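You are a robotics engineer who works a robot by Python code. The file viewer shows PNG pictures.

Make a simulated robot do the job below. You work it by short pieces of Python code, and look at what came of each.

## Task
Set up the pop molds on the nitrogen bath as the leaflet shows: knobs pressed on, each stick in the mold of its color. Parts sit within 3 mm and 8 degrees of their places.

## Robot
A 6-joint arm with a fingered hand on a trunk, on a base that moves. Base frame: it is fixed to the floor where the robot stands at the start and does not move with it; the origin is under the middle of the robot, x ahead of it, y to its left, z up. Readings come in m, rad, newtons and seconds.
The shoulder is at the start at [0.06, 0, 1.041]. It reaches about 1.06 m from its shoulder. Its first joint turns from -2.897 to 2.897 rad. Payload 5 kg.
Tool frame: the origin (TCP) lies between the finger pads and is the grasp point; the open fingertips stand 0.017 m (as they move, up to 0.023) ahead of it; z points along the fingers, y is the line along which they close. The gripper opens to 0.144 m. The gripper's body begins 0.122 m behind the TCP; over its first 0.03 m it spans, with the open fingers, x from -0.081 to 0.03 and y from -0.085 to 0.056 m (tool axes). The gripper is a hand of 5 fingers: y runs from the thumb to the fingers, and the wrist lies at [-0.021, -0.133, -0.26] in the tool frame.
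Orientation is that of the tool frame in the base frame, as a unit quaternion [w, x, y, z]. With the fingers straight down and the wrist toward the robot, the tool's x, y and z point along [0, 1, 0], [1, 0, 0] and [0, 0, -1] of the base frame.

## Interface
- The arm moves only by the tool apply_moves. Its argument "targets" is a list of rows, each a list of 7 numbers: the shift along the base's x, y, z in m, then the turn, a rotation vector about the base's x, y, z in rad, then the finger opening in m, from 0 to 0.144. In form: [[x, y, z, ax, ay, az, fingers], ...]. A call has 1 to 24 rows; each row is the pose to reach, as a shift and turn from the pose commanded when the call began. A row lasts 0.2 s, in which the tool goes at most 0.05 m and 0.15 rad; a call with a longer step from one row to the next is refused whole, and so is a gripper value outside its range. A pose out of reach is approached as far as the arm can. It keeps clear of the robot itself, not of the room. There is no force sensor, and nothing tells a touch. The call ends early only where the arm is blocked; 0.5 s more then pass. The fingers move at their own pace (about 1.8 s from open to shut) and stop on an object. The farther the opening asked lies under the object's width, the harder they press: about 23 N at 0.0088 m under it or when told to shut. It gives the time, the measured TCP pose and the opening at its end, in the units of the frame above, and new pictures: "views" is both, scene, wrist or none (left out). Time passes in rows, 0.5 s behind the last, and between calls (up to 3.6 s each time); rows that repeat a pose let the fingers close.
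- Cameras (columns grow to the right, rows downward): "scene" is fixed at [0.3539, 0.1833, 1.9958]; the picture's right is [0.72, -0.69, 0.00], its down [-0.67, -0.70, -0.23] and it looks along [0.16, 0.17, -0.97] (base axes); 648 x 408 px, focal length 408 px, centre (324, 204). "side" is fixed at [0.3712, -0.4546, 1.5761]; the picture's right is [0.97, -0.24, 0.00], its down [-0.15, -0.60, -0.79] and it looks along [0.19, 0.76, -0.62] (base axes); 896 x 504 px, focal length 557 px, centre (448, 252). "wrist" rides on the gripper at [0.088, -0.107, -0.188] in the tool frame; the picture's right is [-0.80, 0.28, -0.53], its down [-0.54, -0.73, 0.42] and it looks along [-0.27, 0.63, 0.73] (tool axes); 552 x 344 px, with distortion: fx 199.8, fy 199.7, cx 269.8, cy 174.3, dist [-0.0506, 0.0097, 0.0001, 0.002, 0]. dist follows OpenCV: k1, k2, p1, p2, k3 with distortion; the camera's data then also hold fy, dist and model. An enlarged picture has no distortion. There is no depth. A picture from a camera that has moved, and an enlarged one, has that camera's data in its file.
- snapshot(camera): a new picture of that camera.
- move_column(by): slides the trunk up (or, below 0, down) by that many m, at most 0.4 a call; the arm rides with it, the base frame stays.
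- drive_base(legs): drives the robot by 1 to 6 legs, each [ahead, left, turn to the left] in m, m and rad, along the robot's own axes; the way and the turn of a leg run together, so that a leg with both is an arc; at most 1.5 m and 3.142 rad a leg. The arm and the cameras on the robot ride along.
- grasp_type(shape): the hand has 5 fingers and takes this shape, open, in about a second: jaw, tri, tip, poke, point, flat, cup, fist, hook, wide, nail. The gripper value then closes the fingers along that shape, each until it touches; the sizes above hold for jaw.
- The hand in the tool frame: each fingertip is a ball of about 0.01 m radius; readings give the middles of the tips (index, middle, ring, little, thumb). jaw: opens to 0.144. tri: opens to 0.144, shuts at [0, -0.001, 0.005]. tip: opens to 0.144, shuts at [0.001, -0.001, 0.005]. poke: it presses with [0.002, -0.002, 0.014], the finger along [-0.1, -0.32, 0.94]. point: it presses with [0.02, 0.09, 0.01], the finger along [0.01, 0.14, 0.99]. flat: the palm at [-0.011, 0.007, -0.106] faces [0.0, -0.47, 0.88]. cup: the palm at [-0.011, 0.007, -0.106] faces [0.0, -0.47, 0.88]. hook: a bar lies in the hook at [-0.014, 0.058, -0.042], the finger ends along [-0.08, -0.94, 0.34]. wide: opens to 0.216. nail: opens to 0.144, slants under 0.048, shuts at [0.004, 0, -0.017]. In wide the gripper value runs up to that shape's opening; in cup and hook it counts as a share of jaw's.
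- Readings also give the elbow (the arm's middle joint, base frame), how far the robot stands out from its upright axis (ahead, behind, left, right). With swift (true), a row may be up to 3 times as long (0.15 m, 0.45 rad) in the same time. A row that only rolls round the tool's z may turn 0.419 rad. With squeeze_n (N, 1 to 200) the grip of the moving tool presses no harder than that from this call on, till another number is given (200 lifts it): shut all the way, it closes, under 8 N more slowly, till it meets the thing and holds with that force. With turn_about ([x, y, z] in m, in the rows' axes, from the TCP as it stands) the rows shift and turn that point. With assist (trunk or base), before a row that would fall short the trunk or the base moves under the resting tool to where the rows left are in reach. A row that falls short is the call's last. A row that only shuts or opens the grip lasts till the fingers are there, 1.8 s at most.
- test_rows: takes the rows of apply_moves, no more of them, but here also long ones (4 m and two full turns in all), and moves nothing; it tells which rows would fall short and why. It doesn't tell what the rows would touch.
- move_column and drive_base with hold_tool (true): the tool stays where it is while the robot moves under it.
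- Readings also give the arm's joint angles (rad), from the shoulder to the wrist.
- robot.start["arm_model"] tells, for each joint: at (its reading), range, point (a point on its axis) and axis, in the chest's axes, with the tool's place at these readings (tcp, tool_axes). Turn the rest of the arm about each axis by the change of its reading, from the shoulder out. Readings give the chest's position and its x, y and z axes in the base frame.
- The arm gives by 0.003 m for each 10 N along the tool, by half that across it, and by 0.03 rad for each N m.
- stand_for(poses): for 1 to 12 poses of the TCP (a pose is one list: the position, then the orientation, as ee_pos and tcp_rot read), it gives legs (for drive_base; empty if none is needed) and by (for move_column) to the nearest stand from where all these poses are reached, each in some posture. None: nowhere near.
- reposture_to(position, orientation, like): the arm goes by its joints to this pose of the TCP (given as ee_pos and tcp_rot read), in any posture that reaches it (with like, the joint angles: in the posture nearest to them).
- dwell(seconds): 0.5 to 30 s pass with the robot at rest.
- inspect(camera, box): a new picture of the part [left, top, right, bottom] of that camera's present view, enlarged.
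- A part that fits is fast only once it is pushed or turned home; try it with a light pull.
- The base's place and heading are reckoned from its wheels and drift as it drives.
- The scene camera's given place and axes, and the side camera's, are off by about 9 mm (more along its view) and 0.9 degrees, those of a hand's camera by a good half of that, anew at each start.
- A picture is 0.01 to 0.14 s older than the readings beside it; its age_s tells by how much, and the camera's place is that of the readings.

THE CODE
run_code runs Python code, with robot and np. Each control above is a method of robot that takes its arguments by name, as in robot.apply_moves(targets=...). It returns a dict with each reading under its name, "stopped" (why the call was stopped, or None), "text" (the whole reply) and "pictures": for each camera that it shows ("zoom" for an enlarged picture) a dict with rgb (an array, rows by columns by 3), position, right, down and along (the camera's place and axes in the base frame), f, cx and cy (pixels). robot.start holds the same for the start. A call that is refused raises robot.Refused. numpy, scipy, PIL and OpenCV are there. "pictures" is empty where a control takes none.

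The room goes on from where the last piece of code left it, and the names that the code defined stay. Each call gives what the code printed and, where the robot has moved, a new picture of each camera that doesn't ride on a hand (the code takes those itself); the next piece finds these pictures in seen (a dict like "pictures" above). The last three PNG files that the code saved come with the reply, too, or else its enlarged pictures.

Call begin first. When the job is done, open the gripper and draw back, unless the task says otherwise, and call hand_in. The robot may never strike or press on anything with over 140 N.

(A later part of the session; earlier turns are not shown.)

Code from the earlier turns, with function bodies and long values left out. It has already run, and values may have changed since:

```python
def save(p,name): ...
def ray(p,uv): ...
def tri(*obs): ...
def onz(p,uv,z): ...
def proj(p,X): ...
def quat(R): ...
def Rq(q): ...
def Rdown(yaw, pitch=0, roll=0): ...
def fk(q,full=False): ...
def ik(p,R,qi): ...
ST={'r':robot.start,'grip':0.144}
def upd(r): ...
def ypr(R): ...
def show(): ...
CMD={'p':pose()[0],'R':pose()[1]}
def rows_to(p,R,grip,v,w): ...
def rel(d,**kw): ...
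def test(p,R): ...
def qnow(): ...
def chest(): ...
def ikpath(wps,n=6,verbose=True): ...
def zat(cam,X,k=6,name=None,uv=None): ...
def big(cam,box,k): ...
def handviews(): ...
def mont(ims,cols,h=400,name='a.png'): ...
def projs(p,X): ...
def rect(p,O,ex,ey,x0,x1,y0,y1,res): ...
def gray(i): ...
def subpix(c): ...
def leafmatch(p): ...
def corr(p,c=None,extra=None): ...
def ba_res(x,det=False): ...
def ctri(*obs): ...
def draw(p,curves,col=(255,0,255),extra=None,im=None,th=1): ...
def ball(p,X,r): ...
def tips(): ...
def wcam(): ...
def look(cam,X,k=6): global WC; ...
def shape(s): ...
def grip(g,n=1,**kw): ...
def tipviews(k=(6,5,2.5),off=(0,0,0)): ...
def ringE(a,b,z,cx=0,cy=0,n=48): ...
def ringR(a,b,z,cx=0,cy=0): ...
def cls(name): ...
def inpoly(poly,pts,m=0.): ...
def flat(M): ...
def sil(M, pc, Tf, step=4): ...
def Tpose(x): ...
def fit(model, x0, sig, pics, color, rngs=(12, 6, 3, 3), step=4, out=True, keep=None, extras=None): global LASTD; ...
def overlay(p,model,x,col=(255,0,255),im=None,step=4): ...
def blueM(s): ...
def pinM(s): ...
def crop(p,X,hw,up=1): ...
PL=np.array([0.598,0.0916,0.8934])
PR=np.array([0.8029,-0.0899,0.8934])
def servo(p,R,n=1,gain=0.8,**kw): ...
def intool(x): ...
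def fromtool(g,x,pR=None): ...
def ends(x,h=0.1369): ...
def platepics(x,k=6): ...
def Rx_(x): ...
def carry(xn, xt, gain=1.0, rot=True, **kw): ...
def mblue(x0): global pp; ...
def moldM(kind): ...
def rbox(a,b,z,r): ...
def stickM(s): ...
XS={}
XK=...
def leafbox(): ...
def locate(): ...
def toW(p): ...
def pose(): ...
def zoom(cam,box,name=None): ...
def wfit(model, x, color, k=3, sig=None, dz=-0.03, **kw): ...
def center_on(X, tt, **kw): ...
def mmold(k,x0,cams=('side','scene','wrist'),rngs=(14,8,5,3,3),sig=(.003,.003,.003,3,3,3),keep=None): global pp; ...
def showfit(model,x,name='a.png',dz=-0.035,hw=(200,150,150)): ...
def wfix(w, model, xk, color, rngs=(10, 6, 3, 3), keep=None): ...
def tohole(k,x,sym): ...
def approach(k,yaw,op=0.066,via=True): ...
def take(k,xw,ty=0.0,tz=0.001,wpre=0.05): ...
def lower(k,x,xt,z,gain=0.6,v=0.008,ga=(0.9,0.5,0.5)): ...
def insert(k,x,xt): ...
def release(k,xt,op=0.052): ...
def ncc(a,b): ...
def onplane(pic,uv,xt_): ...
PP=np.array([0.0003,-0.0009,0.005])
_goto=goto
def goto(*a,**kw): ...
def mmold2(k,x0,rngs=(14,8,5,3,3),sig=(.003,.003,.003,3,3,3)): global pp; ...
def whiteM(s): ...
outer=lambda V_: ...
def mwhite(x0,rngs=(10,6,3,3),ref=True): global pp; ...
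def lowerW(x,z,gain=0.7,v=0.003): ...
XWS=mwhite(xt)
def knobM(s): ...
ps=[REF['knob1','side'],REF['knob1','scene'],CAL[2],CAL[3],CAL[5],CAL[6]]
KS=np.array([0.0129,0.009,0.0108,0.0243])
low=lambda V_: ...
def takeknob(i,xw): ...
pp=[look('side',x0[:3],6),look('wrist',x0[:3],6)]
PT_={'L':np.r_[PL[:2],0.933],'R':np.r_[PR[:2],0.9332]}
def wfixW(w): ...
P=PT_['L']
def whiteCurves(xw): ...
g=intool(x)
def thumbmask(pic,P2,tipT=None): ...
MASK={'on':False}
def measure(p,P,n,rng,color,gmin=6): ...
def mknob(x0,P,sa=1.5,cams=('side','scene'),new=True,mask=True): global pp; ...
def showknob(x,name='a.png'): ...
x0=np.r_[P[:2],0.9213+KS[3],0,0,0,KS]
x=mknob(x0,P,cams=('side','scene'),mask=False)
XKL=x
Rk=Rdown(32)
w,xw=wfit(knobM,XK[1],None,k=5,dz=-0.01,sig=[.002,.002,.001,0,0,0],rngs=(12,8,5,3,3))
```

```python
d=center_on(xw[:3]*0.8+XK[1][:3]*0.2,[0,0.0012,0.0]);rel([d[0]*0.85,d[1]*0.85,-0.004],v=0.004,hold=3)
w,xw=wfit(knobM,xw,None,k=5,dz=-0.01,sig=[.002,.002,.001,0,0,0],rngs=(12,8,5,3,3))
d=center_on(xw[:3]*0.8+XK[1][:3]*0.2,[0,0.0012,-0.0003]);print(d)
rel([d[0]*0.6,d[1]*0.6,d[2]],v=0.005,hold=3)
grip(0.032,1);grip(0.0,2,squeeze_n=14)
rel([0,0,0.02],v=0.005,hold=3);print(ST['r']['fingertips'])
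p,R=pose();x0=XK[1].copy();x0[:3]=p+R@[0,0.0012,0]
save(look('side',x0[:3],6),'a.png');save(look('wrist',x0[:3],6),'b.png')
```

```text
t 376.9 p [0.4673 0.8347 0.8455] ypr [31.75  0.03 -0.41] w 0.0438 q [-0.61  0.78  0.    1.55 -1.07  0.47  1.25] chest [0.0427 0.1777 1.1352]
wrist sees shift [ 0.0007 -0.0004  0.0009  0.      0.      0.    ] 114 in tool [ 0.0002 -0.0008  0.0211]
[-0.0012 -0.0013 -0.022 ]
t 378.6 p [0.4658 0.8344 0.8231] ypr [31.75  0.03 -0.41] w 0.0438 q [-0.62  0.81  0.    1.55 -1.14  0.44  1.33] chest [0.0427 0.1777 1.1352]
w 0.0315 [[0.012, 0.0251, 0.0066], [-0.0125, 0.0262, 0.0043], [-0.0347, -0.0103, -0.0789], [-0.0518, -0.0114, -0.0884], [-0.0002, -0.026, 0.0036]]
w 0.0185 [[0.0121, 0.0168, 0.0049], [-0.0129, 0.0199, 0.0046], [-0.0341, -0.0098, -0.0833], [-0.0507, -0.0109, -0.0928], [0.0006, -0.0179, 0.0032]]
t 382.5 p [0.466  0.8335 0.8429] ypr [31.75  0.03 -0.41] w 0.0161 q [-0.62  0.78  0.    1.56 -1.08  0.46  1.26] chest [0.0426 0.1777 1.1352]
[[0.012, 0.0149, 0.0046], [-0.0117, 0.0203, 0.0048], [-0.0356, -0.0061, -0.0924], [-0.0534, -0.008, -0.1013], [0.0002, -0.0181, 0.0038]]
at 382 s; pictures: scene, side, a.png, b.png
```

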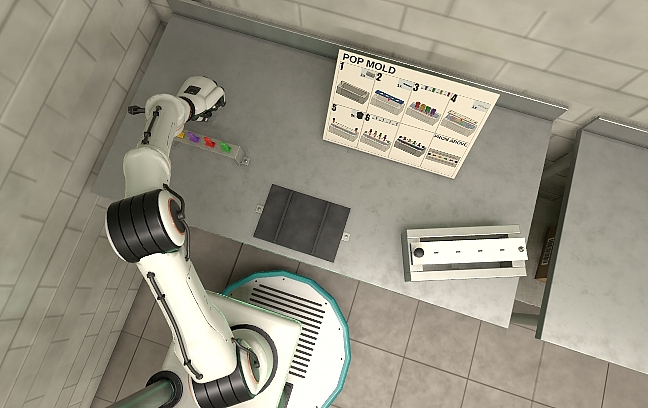

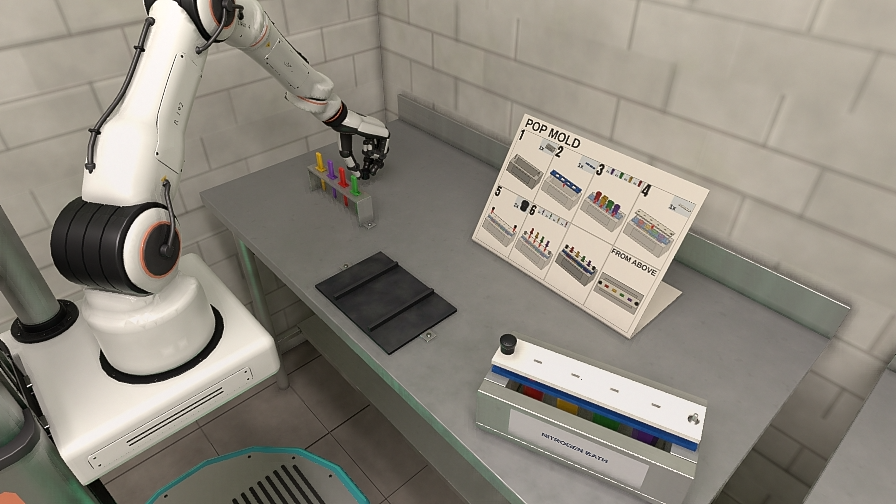

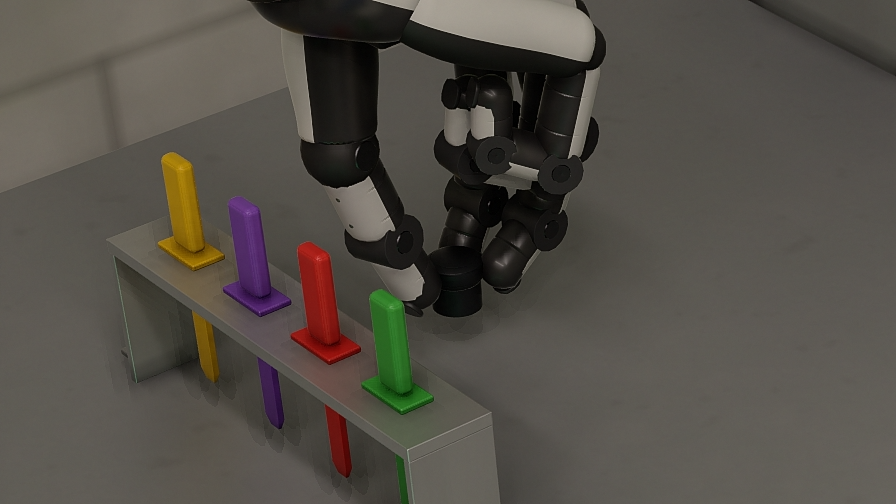

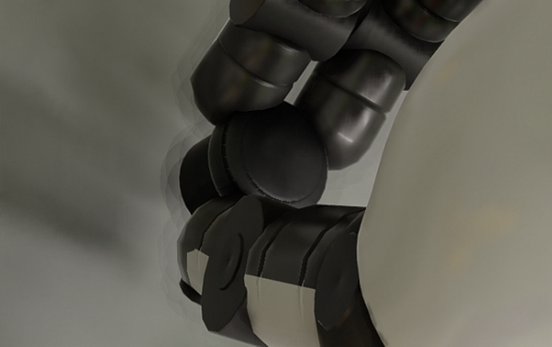

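```python
ppL=pp
def knobM(s):
    R,hc,r,H,R2,h1,r2=s
    return {'solids':[np.r_[ringE(R-.003,R-.003,0),ringE(R-.0005,R-.0005,-h1+0.0005),ringE(R,R,-h1),ringE(R2,R2,-hc)],np.r_[ringE(r,r,-hc),ringE(r2,r2,-H+0.0004),ringE(r2-.0004,r2-.0004,-H)]]}
xk=fit(knobM,np.r_[XK[0][:6],KS,0.0127,0.002,0.0108],[.002]*3+[0,0,0]+[.001,.001,.001,.001,.001,.001,.001],ps,None,rngs=(4,3,3),step=1.5)
KS=xk[6:].copy();pp=ppL
x0=np.r_[XKL[:3],0,0,0,KS];x=mknob(x0,PT_['L'],new=False,mask=False);print('gap',x[2]-KS[3]-XWS[2]);showknob(x,'b.png');XKL=x
P=PT_['R'];p,R=pose();x=np.r_[p+R@[0,0.0025,0],0,0,0,KS];g=intool(x)
rel([0,0,0.08],v=0.02,quiet=True);rel([0,0,0.1],quiet=True);goto([0.53,0.52,1.05],Rdown(25),quiet=True);goto([0.62,0.15,1.05],Rdown(20),quiet=True)
goto(np.r_[P[:2],1.03],Rdown(18),quiet=True);goto(np.r_[P[:2],P[2]+KS[3]+0.006]-Rdown(18)@g[0],v=0.012,hold=3)
x0=fromtool(g,x);x0[3:6]=0;x=mknob(x0,P);showknob(x)
```

```text
fit [0.6381 0.2938 0.8223 0.     0.     0.     0.013  0.0089 0.0107 0.0242 0.0121 0.0021 0.0108] [(191, 0.13), (107, 0.13), (78, 0.15), (101, 0.1), (100, 0.14), (77, 0.12)]
Traceback (most recent call last):
  File "code79", line 8, in <module>
    x0=np.r_[XKL[:3],0,0,0,KS];x=mknob(x0,PT_['L'],new=False,mask=False);print('gap',x[2]-KS[3]-XWS[2]);showknob(x,'b.png');XKL=x
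                                 ~~~~~^^^^^^^^^^^^^^^^^^^^^^^^^^^^^^^^^^
  File "code72", line 19, in mknob
    x=fit(knobM,x0,[.001,.001,.001,0,0,0]+[0]*4,pp,None,rngs=(8,6,4),step=2,out=False)
  File "code18", line 77, in fit
    s=least_squares(rs,(x-x0)[fr]/sig[fr],loss='cauchy',f_scale=max(0.6,rng/5));x=x0.copy();x[fr]+=s.x*sig[fr]
                       ~~~~~~^^^^
IndexError: boolean index did not match indexed array along axis 0; size of axis is 13 but size of corresponding boolean axis is 10
at 382 s; pictures: none, as the robot has not moved
```

```python
def mknob(x0,P,sa=1.5,cams=('side','scene'),new=True,mask=True):
    global pp
    if new: pp=[look(c,x0[:3]-[0,0,0.015],6 if c!='wrist' else 5) for c in cams]
    MASK['on']=mask
    x=fit(knobM,x0,[.001,.001,.001,0,0,0]+[0]*len(KS),pp,None,rngs=(10,8,6,4),step=2,out=False)
    x=fit(knobM,x,[.001,.001,.001,0,sa,sa]+[0]*len(KS),pp,None,rngs=(4,3,3),step=2,out=False);MASK['on']=False
    print('bottom err',Tpose(x)(np.array([0,0,-KS[3]]))-P,'top',x[:3]-P,'tilt',x[4:6],[len(d[0]) for d in LASTD]);return x
x0=np.r_[XKL[:3],0,0,0,KS];x=mknob(x0,PT_['L'],new=False,mask=False);print('gap',x[2]-KS[3]-XWS[2]);showknob(x,'b.png');XKL=x
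P=PT_['R'];p,R=pose();x=np.r_[p+R@[0,0.0025,0],0,0,0,KS];g=intool(x)
rel([0,0,0.08],v=0.02,quiet=True);rel([0,0,0.1],quiet=True);goto([0.53,0.52,1.05],Rdown(25),quiet=True);goto([0.62,0.15,1.05],Rdown(20),quiet=True)
goto(np.r_[P[:2],1.03],Rdown(18),quiet=True);goto(np.r_[P[:2],P[2]+KS[3]+0.006]-Rdown(18)@g[0],v=0.012,hold=3)
x0=fromtool(g,x);x0[3:6]=0;x=mknob(x0,P);showknob(x)
```

```text
bottom err [-0.0002 -0.0004 -0.0114] top [-0.0002 -0.0001  0.0129] tilt [ 0.1671 -0.5998] [187, 94]
gap 0.0002889556979845942
t 397.9 p [ 0.8    -0.0916  0.9632] ypr [18.14  0.12 -0.23] w 0.0145 q [ 1.04  0.83  0.    1.13  0.4   0.98 -1.49] chest [0.044  0.1742 1.1364]
bottom err [0.0001 0.0006 0.0052] top [0.0003 0.0004 0.0294] tilt [0.404  0.4469] [104, 74]
at 398 s; pictures: scene, side, b.png, a.png
```

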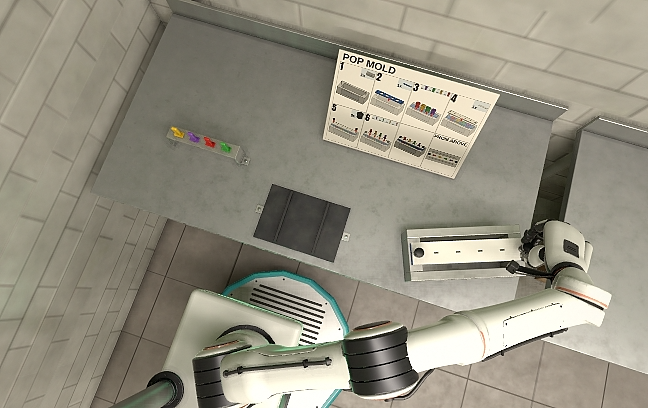

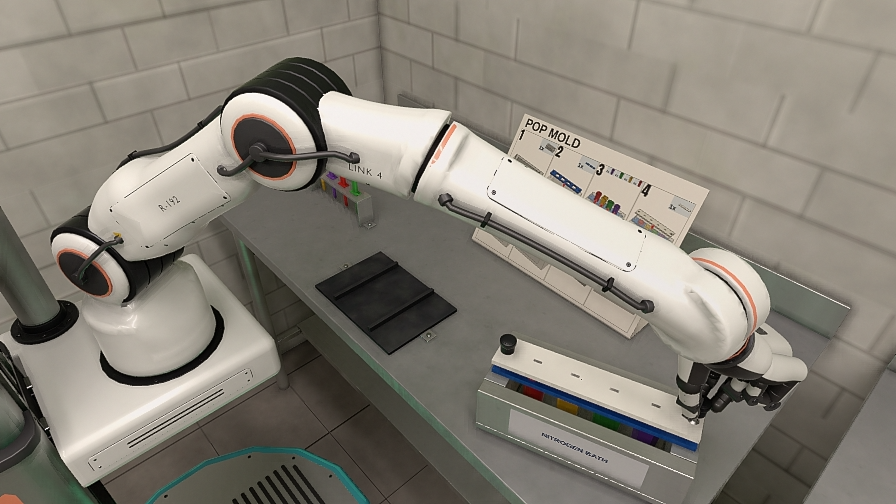

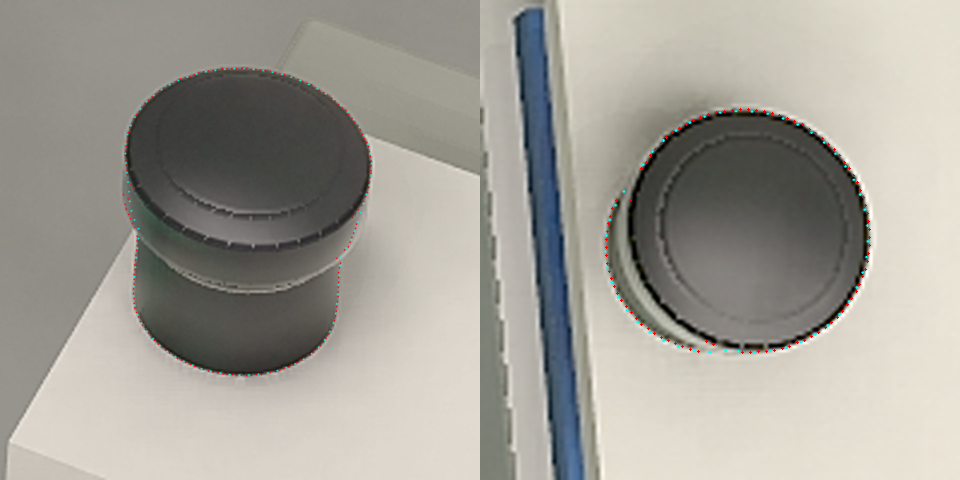

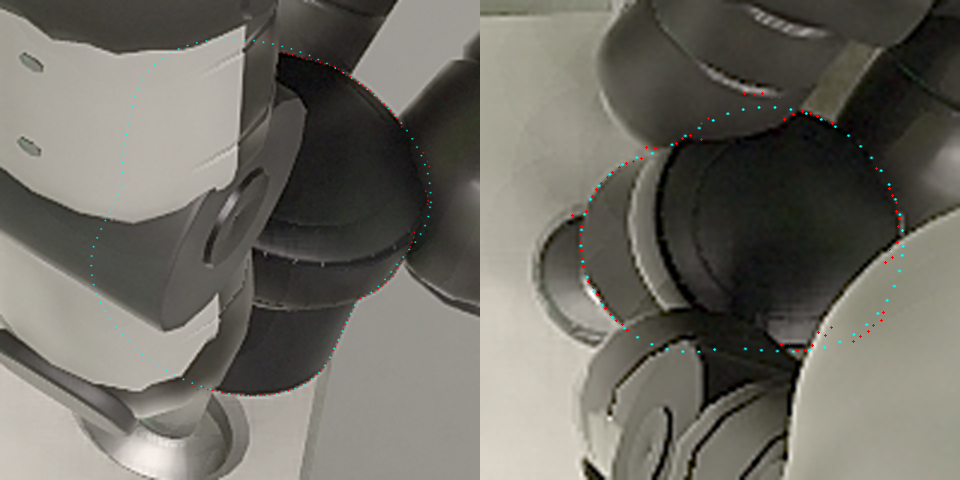

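```python
print(ST['r']['fingertips'])
rel([0,-0.0003,-0.004],v=0.002,hold=3);x0=x.copy();x0[:3]+=[0,-0.0003,-0.004];x=mknob(x0,P)
e=(Tpose(x)(np.array([0,0,-0.02]))-P)[:2]
if np.abs(e).max()<0.001:
    rel([-e[0]*0.5,-e[1]*0.5,-0.007],v=0.0015,hold=3);x0=x.copy();x0[2]-=0.007;x=mknob(x0,P);print(ST['r']['fingertips'])
    if x[2]-KS[3]-P[2]<-0.004:
        rel([0,0,(XWS[2]+KS[3]-x[2])-0.001],v=0.0015,hold=3);x0=x.copy();x0[2]=XWS[2]+KS[3];x=mknob(x0,P);print(ST['r']['fingertips'],CMD['p'])
showknob(x)
```

```text
[[0.0132, 0.0157, 0.0052], [-0.0123, 0.0197, 0.0057], [-0.0356, -0.0061, -0.0924], [-0.0534, -0.008, -0.1013], [0.0005, -0.0191, 0.0044]]
t 399.2 p [ 0.8006 -0.0915  0.9589] ypr [17.98  0.09 -0.07] w 0.0145 q [ 1.04  0.84  0.    1.13  0.4   0.98 -1.49] chest [0.044  0.1742 1.1364]
bottom err [0.0003 0.0001 0.0017] top [0.0006 0.     0.0259] tilt [0.4811 0.2576] [108, 70]
t 401.0 p [ 0.8012 -0.0921  0.9523] ypr [18.14  0.12 -0.23] w 0.0145 q [ 1.04  0.85  0.    1.13  0.41  0.96 -1.5 ] chest [0.044  0.1741 1.1364]
bottom err [ 0.0002  0.0001 -0.0057] top [0.0006 0.0001 0.0186] tilt [ 1.0357 -0.0233] [105, 74]
[[0.0132, 0.0157, 0.0052], [-0.0123, 0.0197, 0.0057], [-0.0356, -0.0061, -0.0924], [-0.0534, -0.008, -0.1013], [0.0005, -0.0191, 0.0044]]
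t 402.8 p [ 0.8    -0.0908  0.9448] ypr [17.89  0.05 -0.32] w 0.0164 q [ 1.04  0.85  0.    1.14  0.42  0.95 -1.51] chest [0.044  0.1741 1.1364]
bottom err [-0.0004  0.0001 -0.0116] top [0.0003 0.0006 0.0127] tilt [ 1.6776 -1.1411] [105, 67]
[[0.0132, 0.0157, 0.0052], [-0.0123, 0.0197, 0.0057], [-0.0356, -0.0061, -0.0924], [-0.0534, -0.008, -0.1013], [0.0002, -0.0175, 0.0045]] [ 0.8003 -0.091   0.9452]
at 403 s; pictures: scene, side, a.png
```

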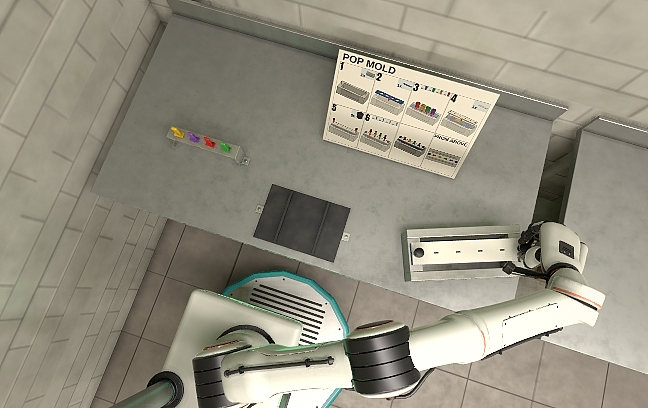

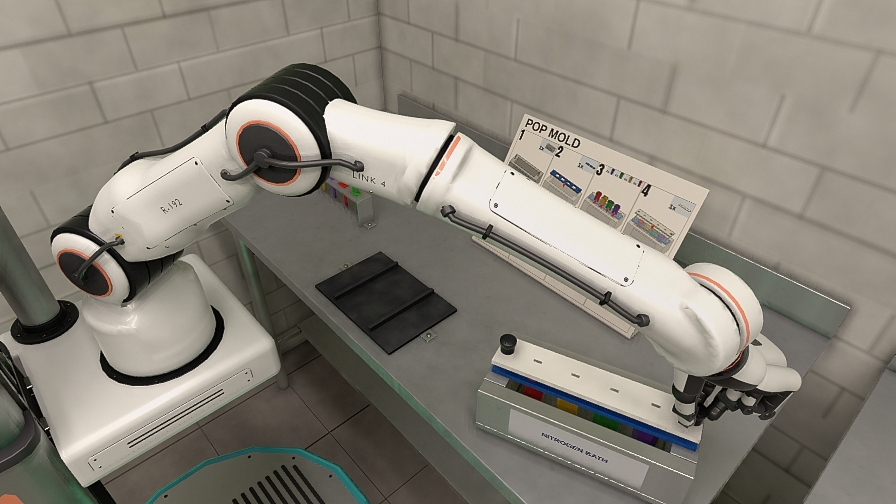

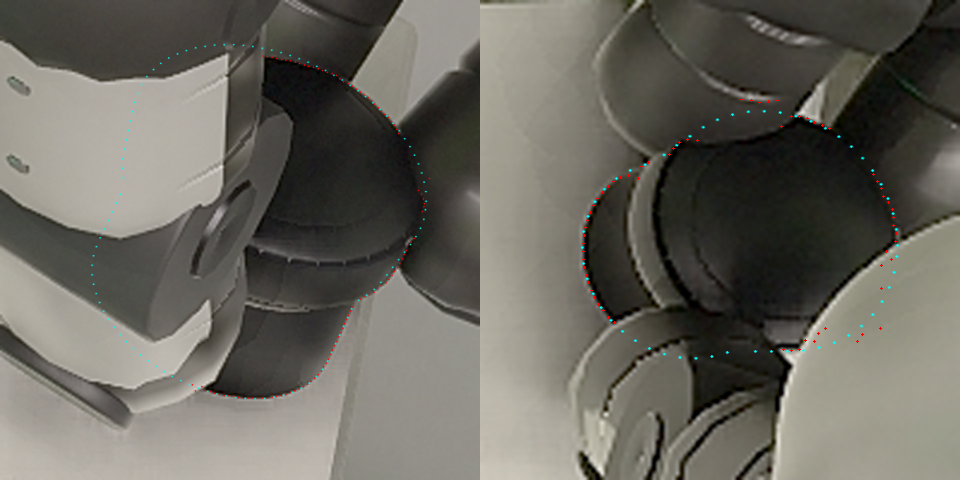

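```python
rel([0,0,-0.002],v=0.001,hold=3);print(CMD['p'])
rel([0,0,0.002],quiet=True)
grip(0.045,2);rel([0,0,0.03],v=0.008,quiet=True);rel([0,0,0.06],quiet=True)
shape('poke');print(ST['r']['text'])
ST['grip']=float(np.clip(ST['r']['gripper_width'],0,0.144))
x0=np.r_[P[:2],XWS[2]+KS[3],0,0,0,KS];XKR=mknob(x0,P,mask=False);print('gap',XKR[2]-KS[3]-XWS[2]);showknob(XKR)
v=tipviews((4,4,2.5));save(v[0],'b.png');save(v[2],'c.png')
```

```text
t 403.8 p [ 0.8004 -0.0911  0.9443] ypr [17.89  0.05 -0.32] w 0.0161 q [ 1.04  0.86  0.    1.13  0.42  0.95 -1.51] chest [0.0435 0.1741 1.1364]
[ 0.8003 -0.091   0.9432]
w 0.0458 [[0.0122, 0.0322, 0.0053], [-0.0135, 0.0329, 0.0055], [-0.0353, -0.0102, -0.0784], [-0.0521, -0.0112, -0.0892], [0.0006, -0.0347, 0.0041]]
poke 0.0001 [[0.0029, 0.005, 0.0058], [-0.0133, -0.0047, -0.0603], [-0.0358, -0.0108, -0.0709], [-0.0531, -0.0113, -0.0827], [0.0141, -0.0005, -0.0542]]
time: 409.9
ee_pos: [0.8008, -0.0923, 1.0365]
tcp_rot: [0.002, 0.586, 0.81, -0.002]
gripper_width: 0.0001
shape: poke
fingertips: [[0.0029, 0.005, 0.0058], [-0.0133, -0.0047, -0.0603], [-0.0358, -0.0108, -0.0709], [-0.0531, -0.0113, -0.0827], [0.0141, -0.0005, -0.0542]]
joint angles: [1.044, 0.775, 0.0, 1.045, 0.29, 1.114, -1.428]
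elbow: [0.3279, 0.0619, 1.3615]
trunk travel left (down, up): [-0.547, 0.043]
robot x, y, heading: [0.0462, 0.176, 0.499]
stands out: [0.6, 0.319, 0.319, 0.689]
chest position: [0.0438, 0.1741, 1.1364]
chest axes: [[0.8782, 0.4783, -0.0007], [-0.4783, 0.8782, 0.0014], [0.0013, -0.0009, 1.0]]
bottom err [-0.0001 -0.0001 -0.0114] top [-0.0001 -0.      0.0129] tilt [ 0.082  -0.2776] [221, 107]
gap 0.0005082800101030571
at 410 s; pictures: scene, side, a.png, b.png, c.png
```

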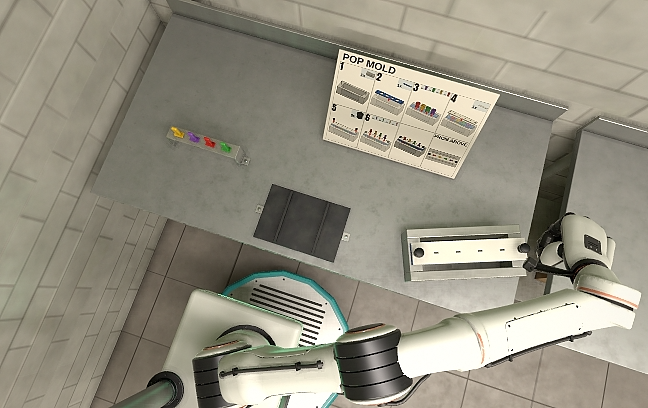

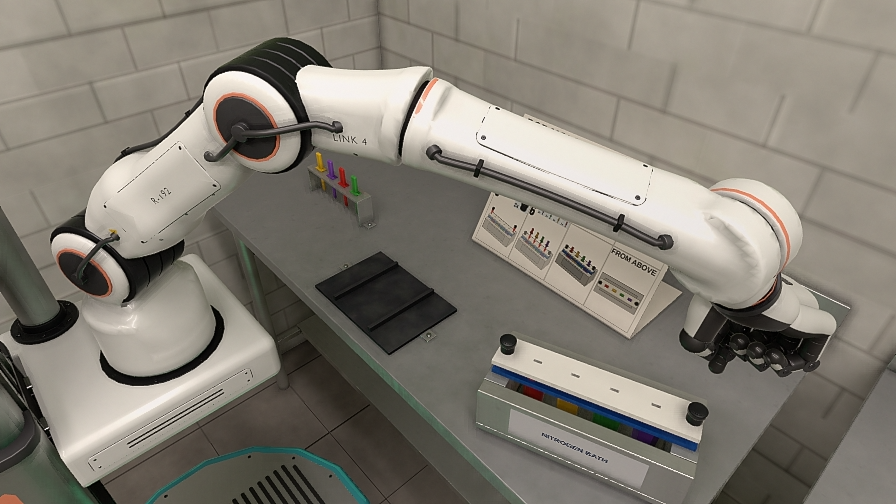

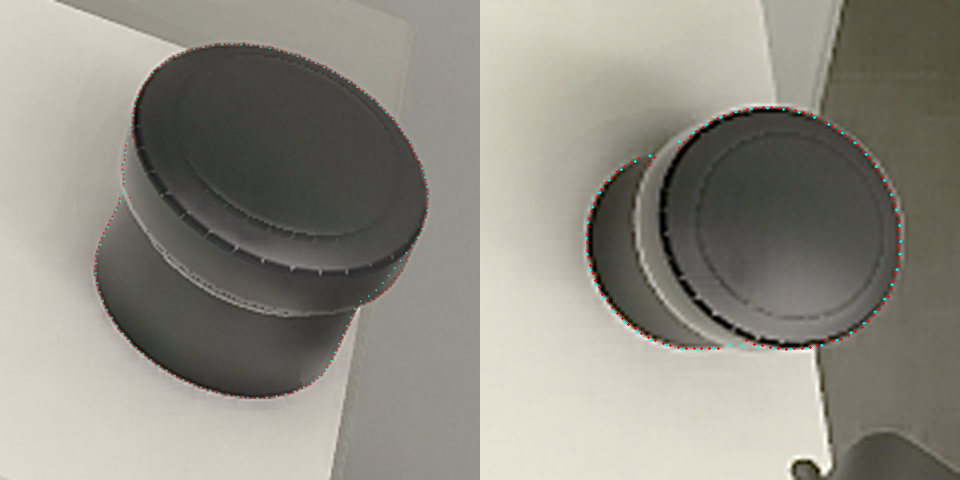

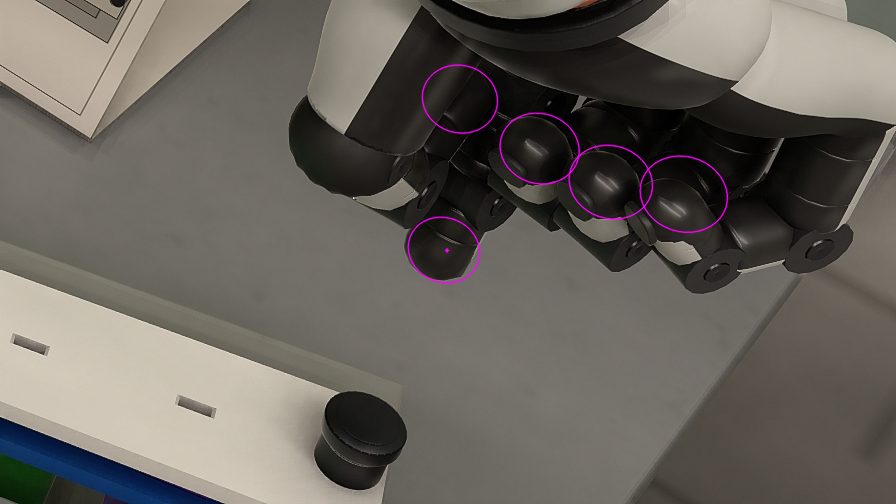

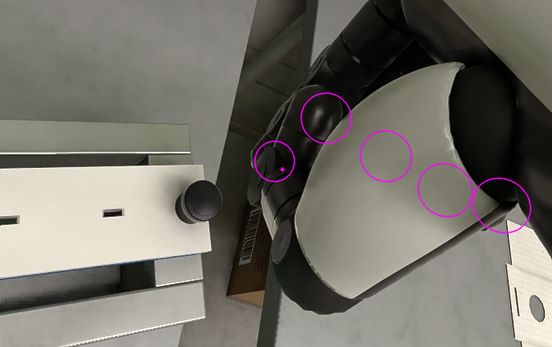

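```python
def press(P,yaw):
    Rp=Rdown(yaw);tip=np.array([0.0027,0.0045,0.016]);top=np.r_[P[:2],0.946]
    goto(top-Rp@tip+[0,0,0.04],Rp,quiet=True);goto(top-Rp@tip+[0,0,0.008],Rp,v=0.01,hold=2)
    p,R=pose();e=top-(p+R@tip);rel([e[0]*0.7,e[1]*0.7,-0.004],v=0.002,quiet=True)
    for i in range(3):
        _goto(CMD['p']+[0,0,-0.004],v=0.0015,hold=3,quiet=True);print('cmd z',round(CMD['p'][2],4),'is',pose()[0],ST['r']['fingertips'][0])
        if pose()[0][2]-CMD['p'][2]>0.007: break
    im=look('side',top,6)
    _goto(CMD['p']+[0,0,0.02],v=0.004,quiet=True);rel([0,0,0.04],quiet=True);return im
a=press(PT_['R'],18);b=press(PT_['L'],18)
goto([0.6,0.25,1.03],Rdown(25),hold=2)
mont([crop(a,np.r_[PR[:2],0.95],200),crop(b,np.r_[PL[:2],0.95],200)],2,400)
XWS=mwhite(XWS)
XKL=mknob(XKL,PT_['L'],mask=False);XKR=mknob(XKR,PT_['R'],mask=False)
```

```text
t 412.1 p [ 0.8002 -0.095   0.9712] ypr [17.98  0.12 -0.23] w 0.0001 q [ 1.05  0.83  0.    1.11  0.38  1.   -1.49] chest [0.044  0.1741 1.1364]
cmd z 0.962 is [ 0.7987 -0.0938  0.9637] [0.0033, -0.0023, 0.0037]
cmd z 0.958 is [ 0.7984 -0.0937  0.9641] [0.004, -0.0017, 0.0041]
cmd z 0.954 is [ 0.7986 -0.0935  0.9635] [0.0043, -0.0023, 0.0038]
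t 424.7 p [0.5927 0.0864 0.9711] ypr [17.98 -0.13 -0.19] w 0.0001 q [ 0.94  0.14  0.    2.17  0.81  0.61 -1.7 ] chest [0.0448 0.1742 1.1356]
cmd z 0.962 is [0.5958 0.088  0.9628] [0.0028, -0.0002, 0.0044]
cmd z 0.958 is [0.5977 0.0871 0.9619] [0.0031, -0.0012, 0.0039]
cmd z 0.954 is [0.5974 0.0882 0.9612] [0.0035, -0.0033, 0.0028]
t 433.7 p [0.5998 0.2508 1.0308] ypr [25.07 -0.34 -0.33] w 0.0001 q [ 0.57 -0.03  0.    2.2   0.55  0.56 -1.2 ] chest [0.0434 0.1753 1.1356]
err [-0.0005  0.0003  0.0277 -0.0003  0.0004  0.0281] ang 0.050768824148164526 [-0.1015 -0.0422]
bottom err [-0.0003 -0.0004 -0.0114] top [-0.0002 -0.0001  0.0129] tilt [ 0.2088 -0.6361] [186, 95]
bottom err [-0.0002 -0.0001 -0.0113] top [-0.0001 -0.      0.0129] tilt [ 0.1322 -0.31  ] [221, 108]
at 434 s; pictures: scene, side, a.png
```

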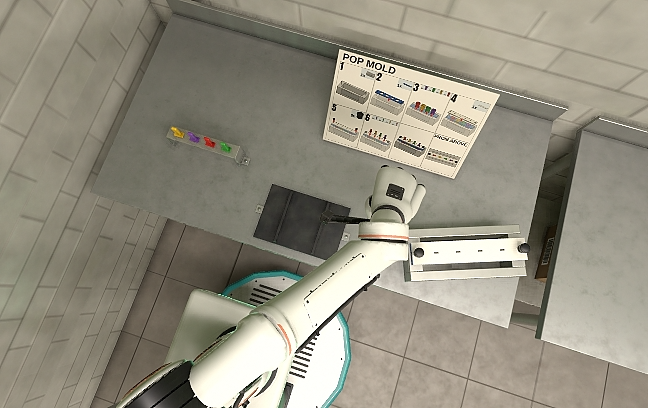

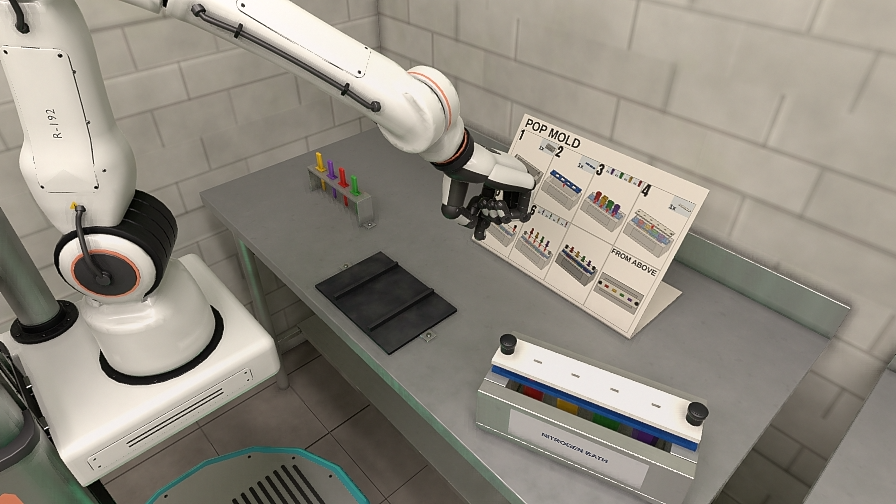

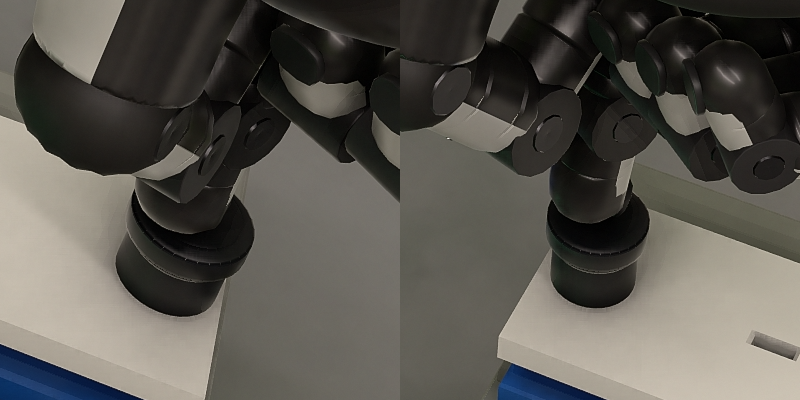

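```python
shape('tri');grip(0.044,2)
def pulltest(P,xk,yaw):
    Rp=Rdown(yaw);top=np.r_[P[:2],0.946]-Rp@[0,0.0012,0]
    goto(top+[0,0,0.06],Rp,quiet=True);goto(top+[0,0,0.015],Rp,v=0.012,hold=2,quiet=True)
    e=top-pose()[0];rel([e[0]*0.7,e[1]*0.7,e[2]],v=0.005,hold=2)
    grip(0.03,1);grip(0.0,3,squeeze_n=2)
    rel([0,0,0.004],v=0.001,hold=3);print(ST['r']['fingertips'])
    x=mknob(xk,P)
    grip(0.044,2);rel([0,0,0.06],v=0.012,quiet=True);return x
x=pulltest(PT_['L'],XKL,35);showknob(x)
if x[2]-XKL[2]<0.001:
    x=pulltest(PT_['R'],XKR,18);showknob(x,'b.png')
```

```text
tri 0.1385 [[0.0109, 0.0782, 0.0055], [-0.0135, 0.0779, 0.0059], [-0.0355, -0.0099, -0.0785], [-0.0511, -0.0124, -0.0873], [0.0001, -0.0802, 0.0039]]
w 0.0459 [[0.0115, 0.0322, 0.0052], [-0.0116, 0.0319, 0.0063], [-0.0355, -0.0099, -0.0785], [-0.0507, -0.0123, -0.0879], [0.0009, -0.0343, 0.0038]]
t 441.2 p [0.5978 0.0928 0.946 ] ypr [34.83  0.    0.  ] w 0.0452 q [ 0.97  0.27  0.    2.07  0.74  0.82 -2.03] chest [0.0436 0.1748 1.1356]
w 0.0293 [[0.013, 0.0236, 0.0053], [-0.0121, 0.024, 0.0066], [-0.0347, -0.0104, -0.0792], [-0.0526, -0.0123, -0.0884], [0.0, -0.0251, 0.0049]]
w 0.0188 [[0.0138, 0.0171, 0.0049], [-0.0121, 0.0178, 0.0071], [-0.0349, -0.0101, -0.0822], [-0.0505, -0.0114, -0.0917], [-0.0002, -0.0234, 0.0047]]
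t 445.5 p [0.5968 0.0908 0.9503] ypr [34.83 -0.05 -0.1 ] w 0.0187 q [ 0.97  0.26  0.    2.07  0.74  0.83 -2.02] chest [0.0437 0.1747 1.1356]
[[0.0138, 0.0171, 0.0049], [-0.0121, 0.0178, 0.0071], [-0.0345, -0.0103, -0.0834], [-0.0524, -0.0105, -0.0922], [-0.0002, -0.0234, 0.0047]]
bottom err [-0.0001 -0.0003 -0.0113] top [-0.0002 -0.0002  0.0129] tilt [-0.3237 -0.175 ] [120, 62]
w 0.0421 [[0.013, 0.0327, 0.0056], [-0.012, 0.0322, 0.0058], [-0.0354, -0.0103, -0.0799], [-0.0517, -0.0117, -0.0874], [0.0, -0.0331, 0.0047]]
t 454.9 p [ 0.8011 -0.0911  0.9471] ypr [17.89 -0.09  0.07] w 0.0421 q [ 1.04  0.86  0.    1.13  0.42  0.96 -1.51] chest [0.045  0.1734 1.1356]
w 0.0287 [[0.0138, 0.0253, 0.0056], [-0.0118, 0.0244, 0.0062], [-0.0354, -0.0103, -0.0799], [-0.0505, -0.0118, -0.0887], [0.0007, -0.0256, 0.0051]]
w 0.0191 [[0.0124, 0.0196, 0.0054], [-0.013, 0.0203, 0.0068], [-0.0349, -0.0085, -0.0837], [-0.0505, -0.0111, -0.0912], [0.0003, -0.0198, 0.0041]]
t 458.5 p [ 0.801  -0.0913  0.9495] ypr [17.89 -0.09  0.07] w 0.0195 q [ 1.04  0.85  0.    1.13  0.42  0.96 -1.5 ] chest [0.045  0.1733 1.1356]
[[0.0124, 0.0196, 0.0054], [-0.013, 0.0203, 0.0068], [-0.0349, -0.0085, -0.0837], [-0.0505, -0.0111, -0.0912], [-0.0001, -0.0201, 0.0039]]
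bottom err [ 0.0001 -0.     -0.0115] top [ 0.0001 -0.0001  0.0128] tilt [0.074  0.2384] [101, 84]
w 0.0431 [[0.0117, 0.0321, 0.0054], [-0.0122, 0.0315, 0.0057], [-0.0346, -0.0098, -0.0772], [-0.0509, -0.0113, -0.0876], [-0.0001, -0.0332, 0.0044]]
at 462 s; pictures: scene, side, a.png, b.png
```

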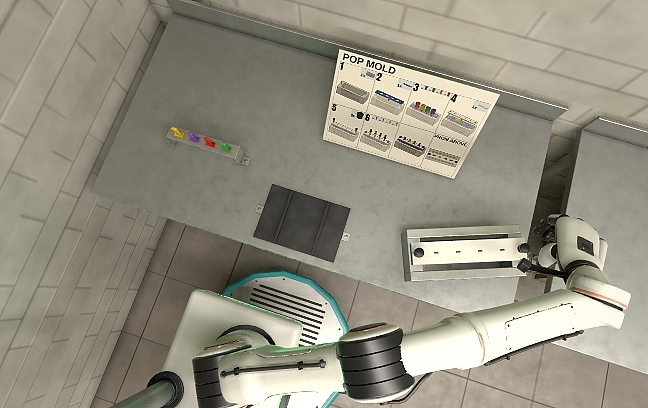

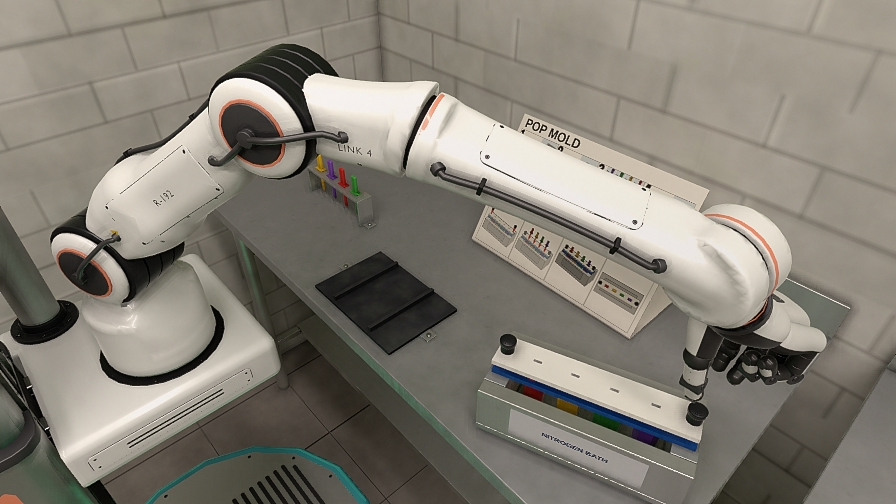

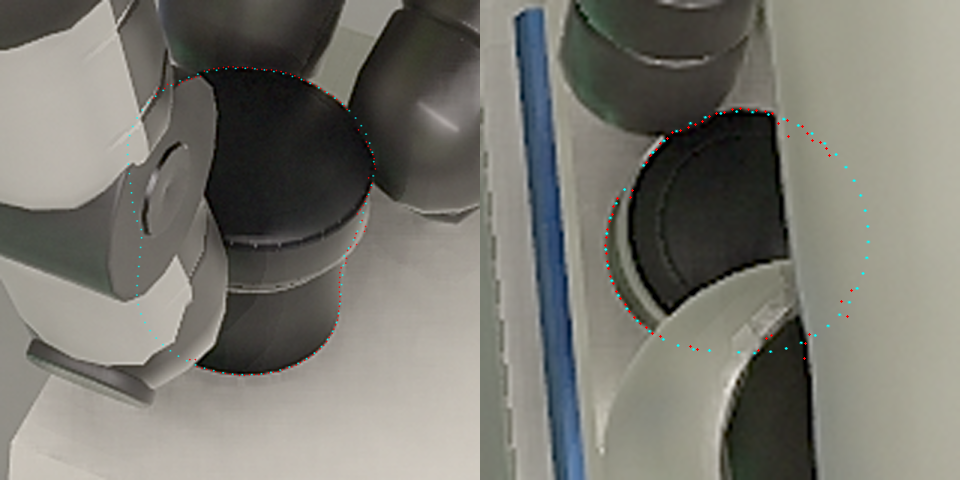

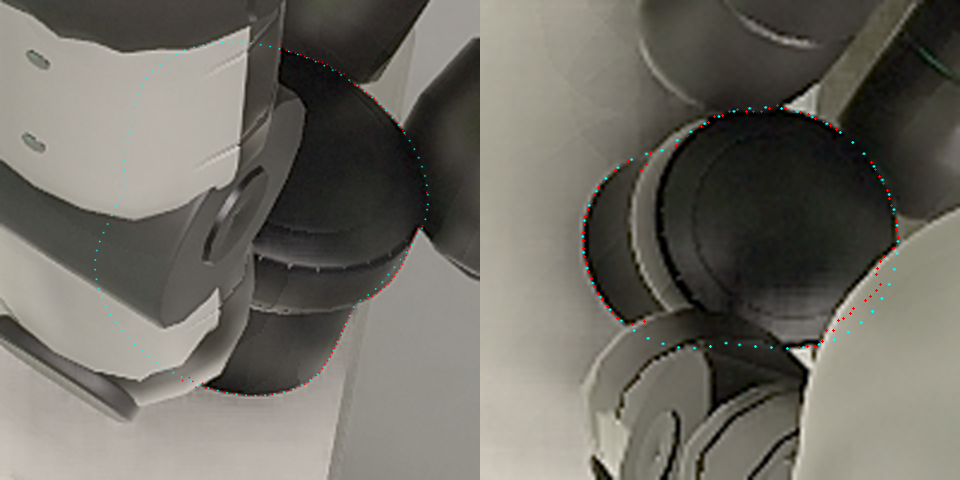

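```python
SS=np.mean([XS[k][6:] for k in XS],0);print(SS)
for k in XS: XS[k][6:]=SS
SLOT={k:Tpose(XWS)(np.array([[s*0.058,0,0]]))[0] for k,s in(('red',-1.5),('yellow',-.5),('green',.5),('purple',1.5))};print(SLOT)
goto([0.66,0.05,1.05],Rdown(30),quiet=True);goto([0.56,0.4,1.06],Rdown(28),quiet=True,v=0.04)
shape('tip');grip(0.03,3,squeeze_n=12)
inrack=lambda V_:(V_[:,2]>-1e-4)|(V_[:,2]<-0.035)
GH=0.029   # pinch height over the flange's underside
def sapproach(k):
    Rg=Rdown(XS[k][3]+90,3.5);pg=XS[k][:3]+[0,0,GH]-Rg@PP
    goto(pg+[0,0,0.13],Rg,quiet=True,v=0.035);goto(pg+[0,0,0.035],Rg,v=0.02,hold=3)
    w=look('wrist',XS[k][:3]+[0,0,0.02],4);MASK['on']=True
    xw=fit(stickM,XS[k],[.002,.002,.0015,0,0,0]+[0]*11,[w],k,rngs=(16,10,6,3,3),step=2,out=False,keep=lambda V_:V_[:,2]>-1e-4);MASK['on']=False
    print('wrist shift',(xw-XS[k])[:3],len(LASTD[0][0]),ST['r']['fingertips']);return w,xw
k='red';w,xw=sapproach(k)
save(overlay(w,stickM,xw,(0,255,255)),'a.png');save(tipviews((6,4,3))[0],'b.png')
```

```text
[0.0138 0.0077 0.0022 0.0076 0.0036 0.0441 0.0052 0.0012 0.0622 0.0048 0.0029]
{'red': array([0.6349, 0.0588, 0.9212]), 'yellow': array([0.6783, 0.0204, 0.9213]), 'green': array([ 0.7218, -0.018 ,  0.9214]), 'purple': array([ 0.7652, -0.0564,  0.9215])}
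tip 0.1313 [[0.0035, 0.0805, 0.0042], [-0.0144, -0.0048, -0.0615], [-0.0346, -0.0098, -0.0772], [-0.0509, -0.0113, -0.0876], [-0.0003, -0.0819, 0.0024]]
w 0.0264 [[0.0011, 0.0222, 0.0064], [-0.0128, -0.0058, -0.0681], [-0.0357, -0.0102, -0.08], [-0.052, -0.0124, -0.0889], [-0.0003, -0.0228, 0.0035]]
t 475.7 p [0.4078 0.7303 0.9362] ypr [27.86 -3.89 -0.47] w 0.0277 q [-0.67  0.35  0.    2.02 -1.33  0.53  1.56] chest [0.0427 0.1774 1.1364]
wrist shift [-0.0022  0.0012  0.0009] 113 [[0.0, 0.0249, 0.006], [-0.0125, -0.0045, -0.0665], [-0.0354, -0.0097, -0.0794], [-0.0524, -0.011, -0.0885], [0.0, -0.0259, 0.0038]]
at 476 s; pictures: scene, side, a.png, b.png
```

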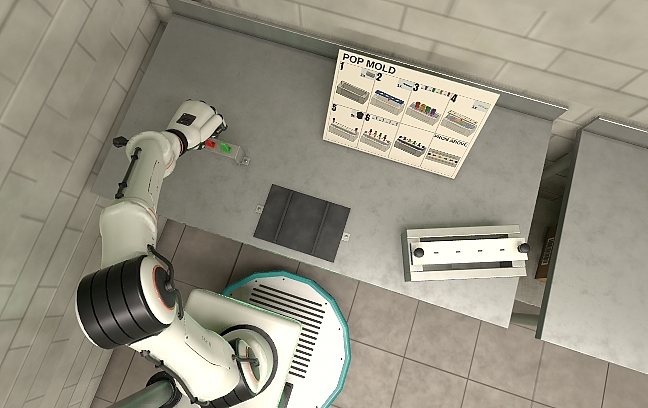

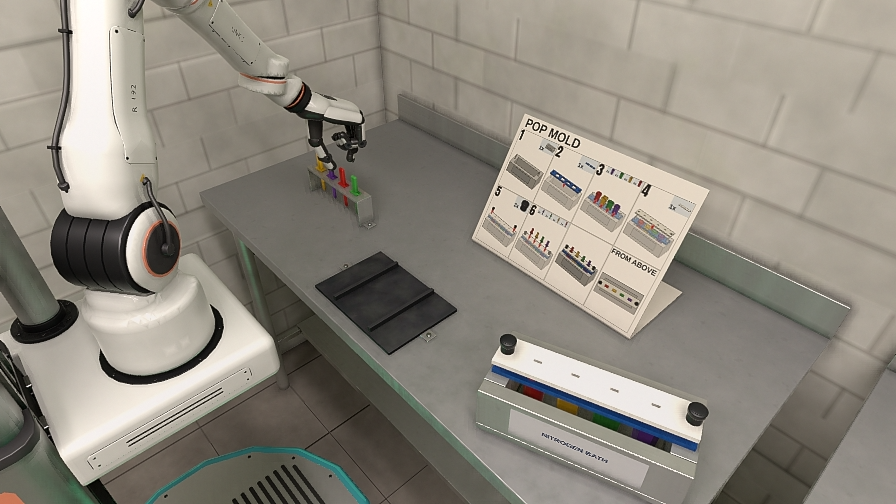

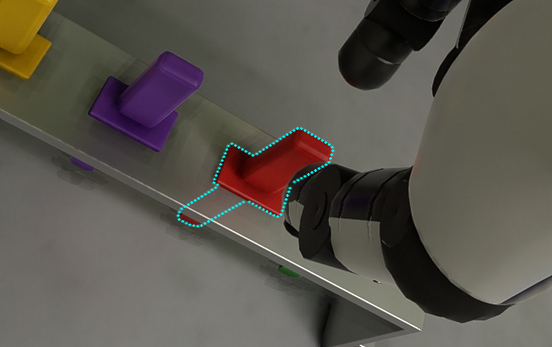

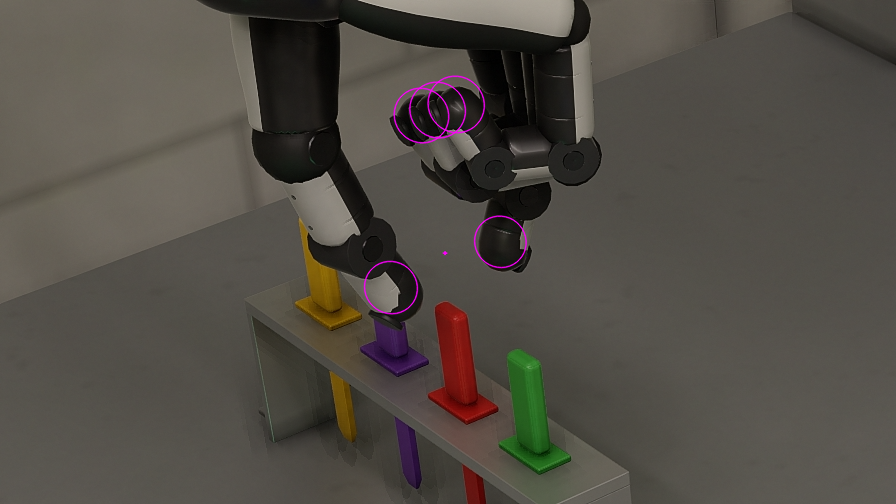

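```python
def stake(k,xw):
    d=center_on(xw[:3]*0.75+XS[k][:3]*0.25+[0,0,GH],PP);print(d)
    rel([d[0]*0.8,d[1]*0.8,-0.006],v=0.006,quiet=True);rel([0,0,d[2]+0.006],v=0.007,hold=3)
    grip(0.016,1);grip(0.0,2,squeeze_n=12)
    rel([0,0,0.012],v=0.004,hold=2,quiet=True)
    x0=XS[k].copy();x0[2]+=0.012
    global pp
    pp=[look('side',x0[:3],6),look('scene',x0[:3],6)];MASK['on']=True
    x=fit(stickM,x0,[.001,.001,.002,2,2,2]+[0]*11,pp,k,rngs=(10,6,3,3),step=2,keep=lambda V_:(V_[:,2]>-0.008)|(V_[:,2]<-0.04),out=False);MASK['on']=False
    print('in rack',(x-XS[k])[:6],[len(d[0]) for d in LASTD]);return x
def showst(x,name='a.png'):
    mont([overlay(crop(p,x[:3]-[0,0,0.01],{'side':220,'scene':110,'wrist':170}[p['cam']],2),stickM,x,(0,255,255),step=12) for p in pp],len(pp),440,name)
x=stake(k,xw);showst(x)
```

```text
[-0.0018  0.0003 -0.0335]
t 477.9 p [0.4048 0.7302 0.9037] ypr [27.86 -3.89 -0.47] w 0.0277 q [-0.67  0.41  0.    2.03 -1.46  0.51  1.72] chest [0.0427 0.1775 1.1364]
w 0.0148 [[0.0, 0.0177, 0.0061], [-0.0117, -0.0049, -0.0668], [-0.0354, -0.0097, -0.0794], [-0.0524, -0.011, -0.0885], [-0.0002, -0.0204, 0.0038]]
w 0.0015 [[0.0027, 0.0096, 0.0062], [-0.0126, -0.0052, -0.0779], [-0.0347, -0.0096, -0.0887], [-0.0525, -0.0092, -0.0976], [0.0, -0.0134, 0.004]]
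in rack [ 0.0002  0.0002  0.0133  5.497   0.7651 -0.6179] [169, 10]
at 482 s; pictures: scene, side, a.png
```

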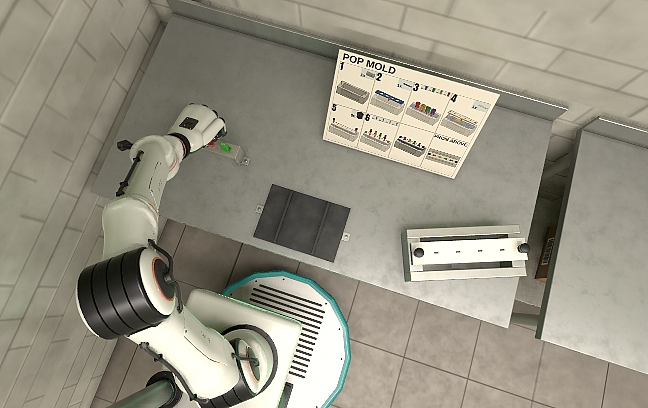

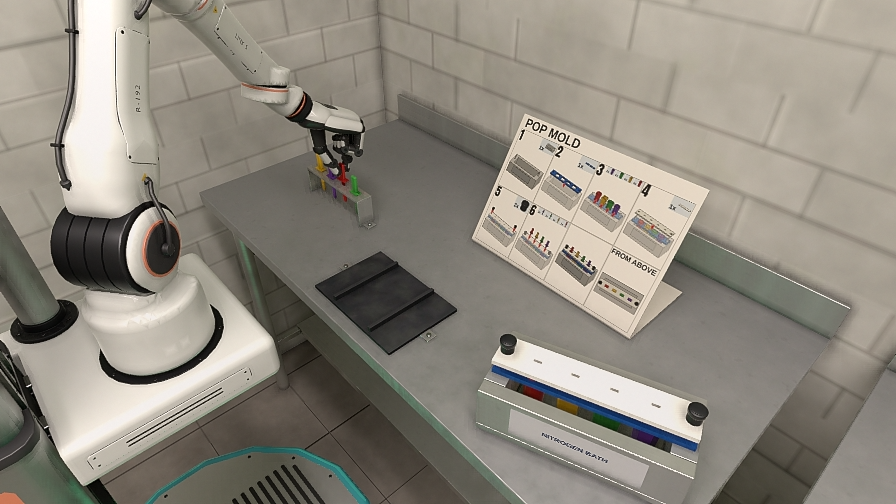

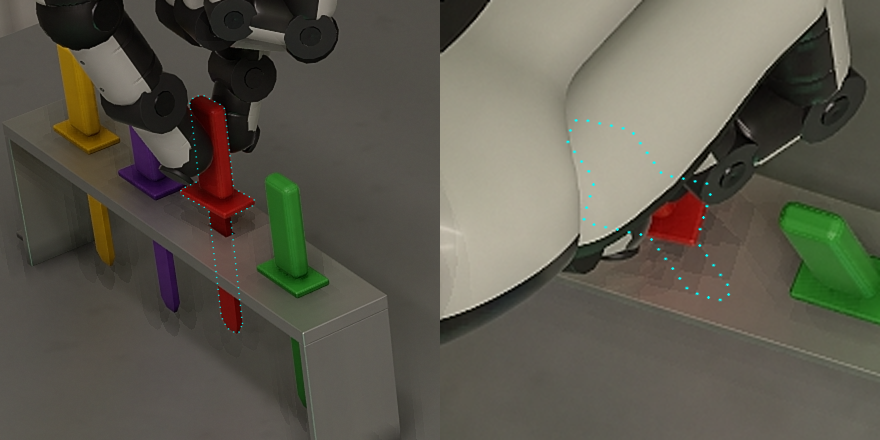

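```python
g=intool(x)
rel([0,0,0.066],v=0.008,hold=3);print(ST['r']['fingertips'])
def mstick(k,x0,cams=('side','scene'),keep=None,sig=(.002,.002,.002,4,3,3),rngs=(16,10,6,3,3)):
    global pp
    pp=[look(c,x0[:3]-[0,0,0.012],6 if c!='wrist' else 3.5) for c in cams];MASK['on']=True
    x=fit(stickM,x0,list(sig)+[0]*11,pp,k,rngs=rngs,step=2,keep=keep,out=False);MASK['on']=False;return x
x=mstick(k,fromtool(g,x),cams=('side','scene','wrist'));print(x[:6],intool(x)[0],[len(d[0]) for d in LASTD]);showst(x)
```

```text
t 484.0 p [0.4047 0.731  0.9813] ypr [27.86 -3.89 -0.47] w 0.0014 q [-0.67  0.27  0.    2.   -1.17  0.59  1.35] chest [0.0427 0.1774 1.1364]
[[0.0027, 0.0096, 0.0062], [-0.0123, -0.0025, -0.0828], [-0.0358, -0.0053, -0.0923], [-0.0518, -0.0089, -0.0993], [0.0, -0.0134, 0.004]]
[  0.4062   0.7309   0.9464 -56.8045   0.1685  -0.8073] [-0.0005 -0.0011  0.0349] [263, 66, 151]
at 484 s; pictures: scene, side, a.png
```

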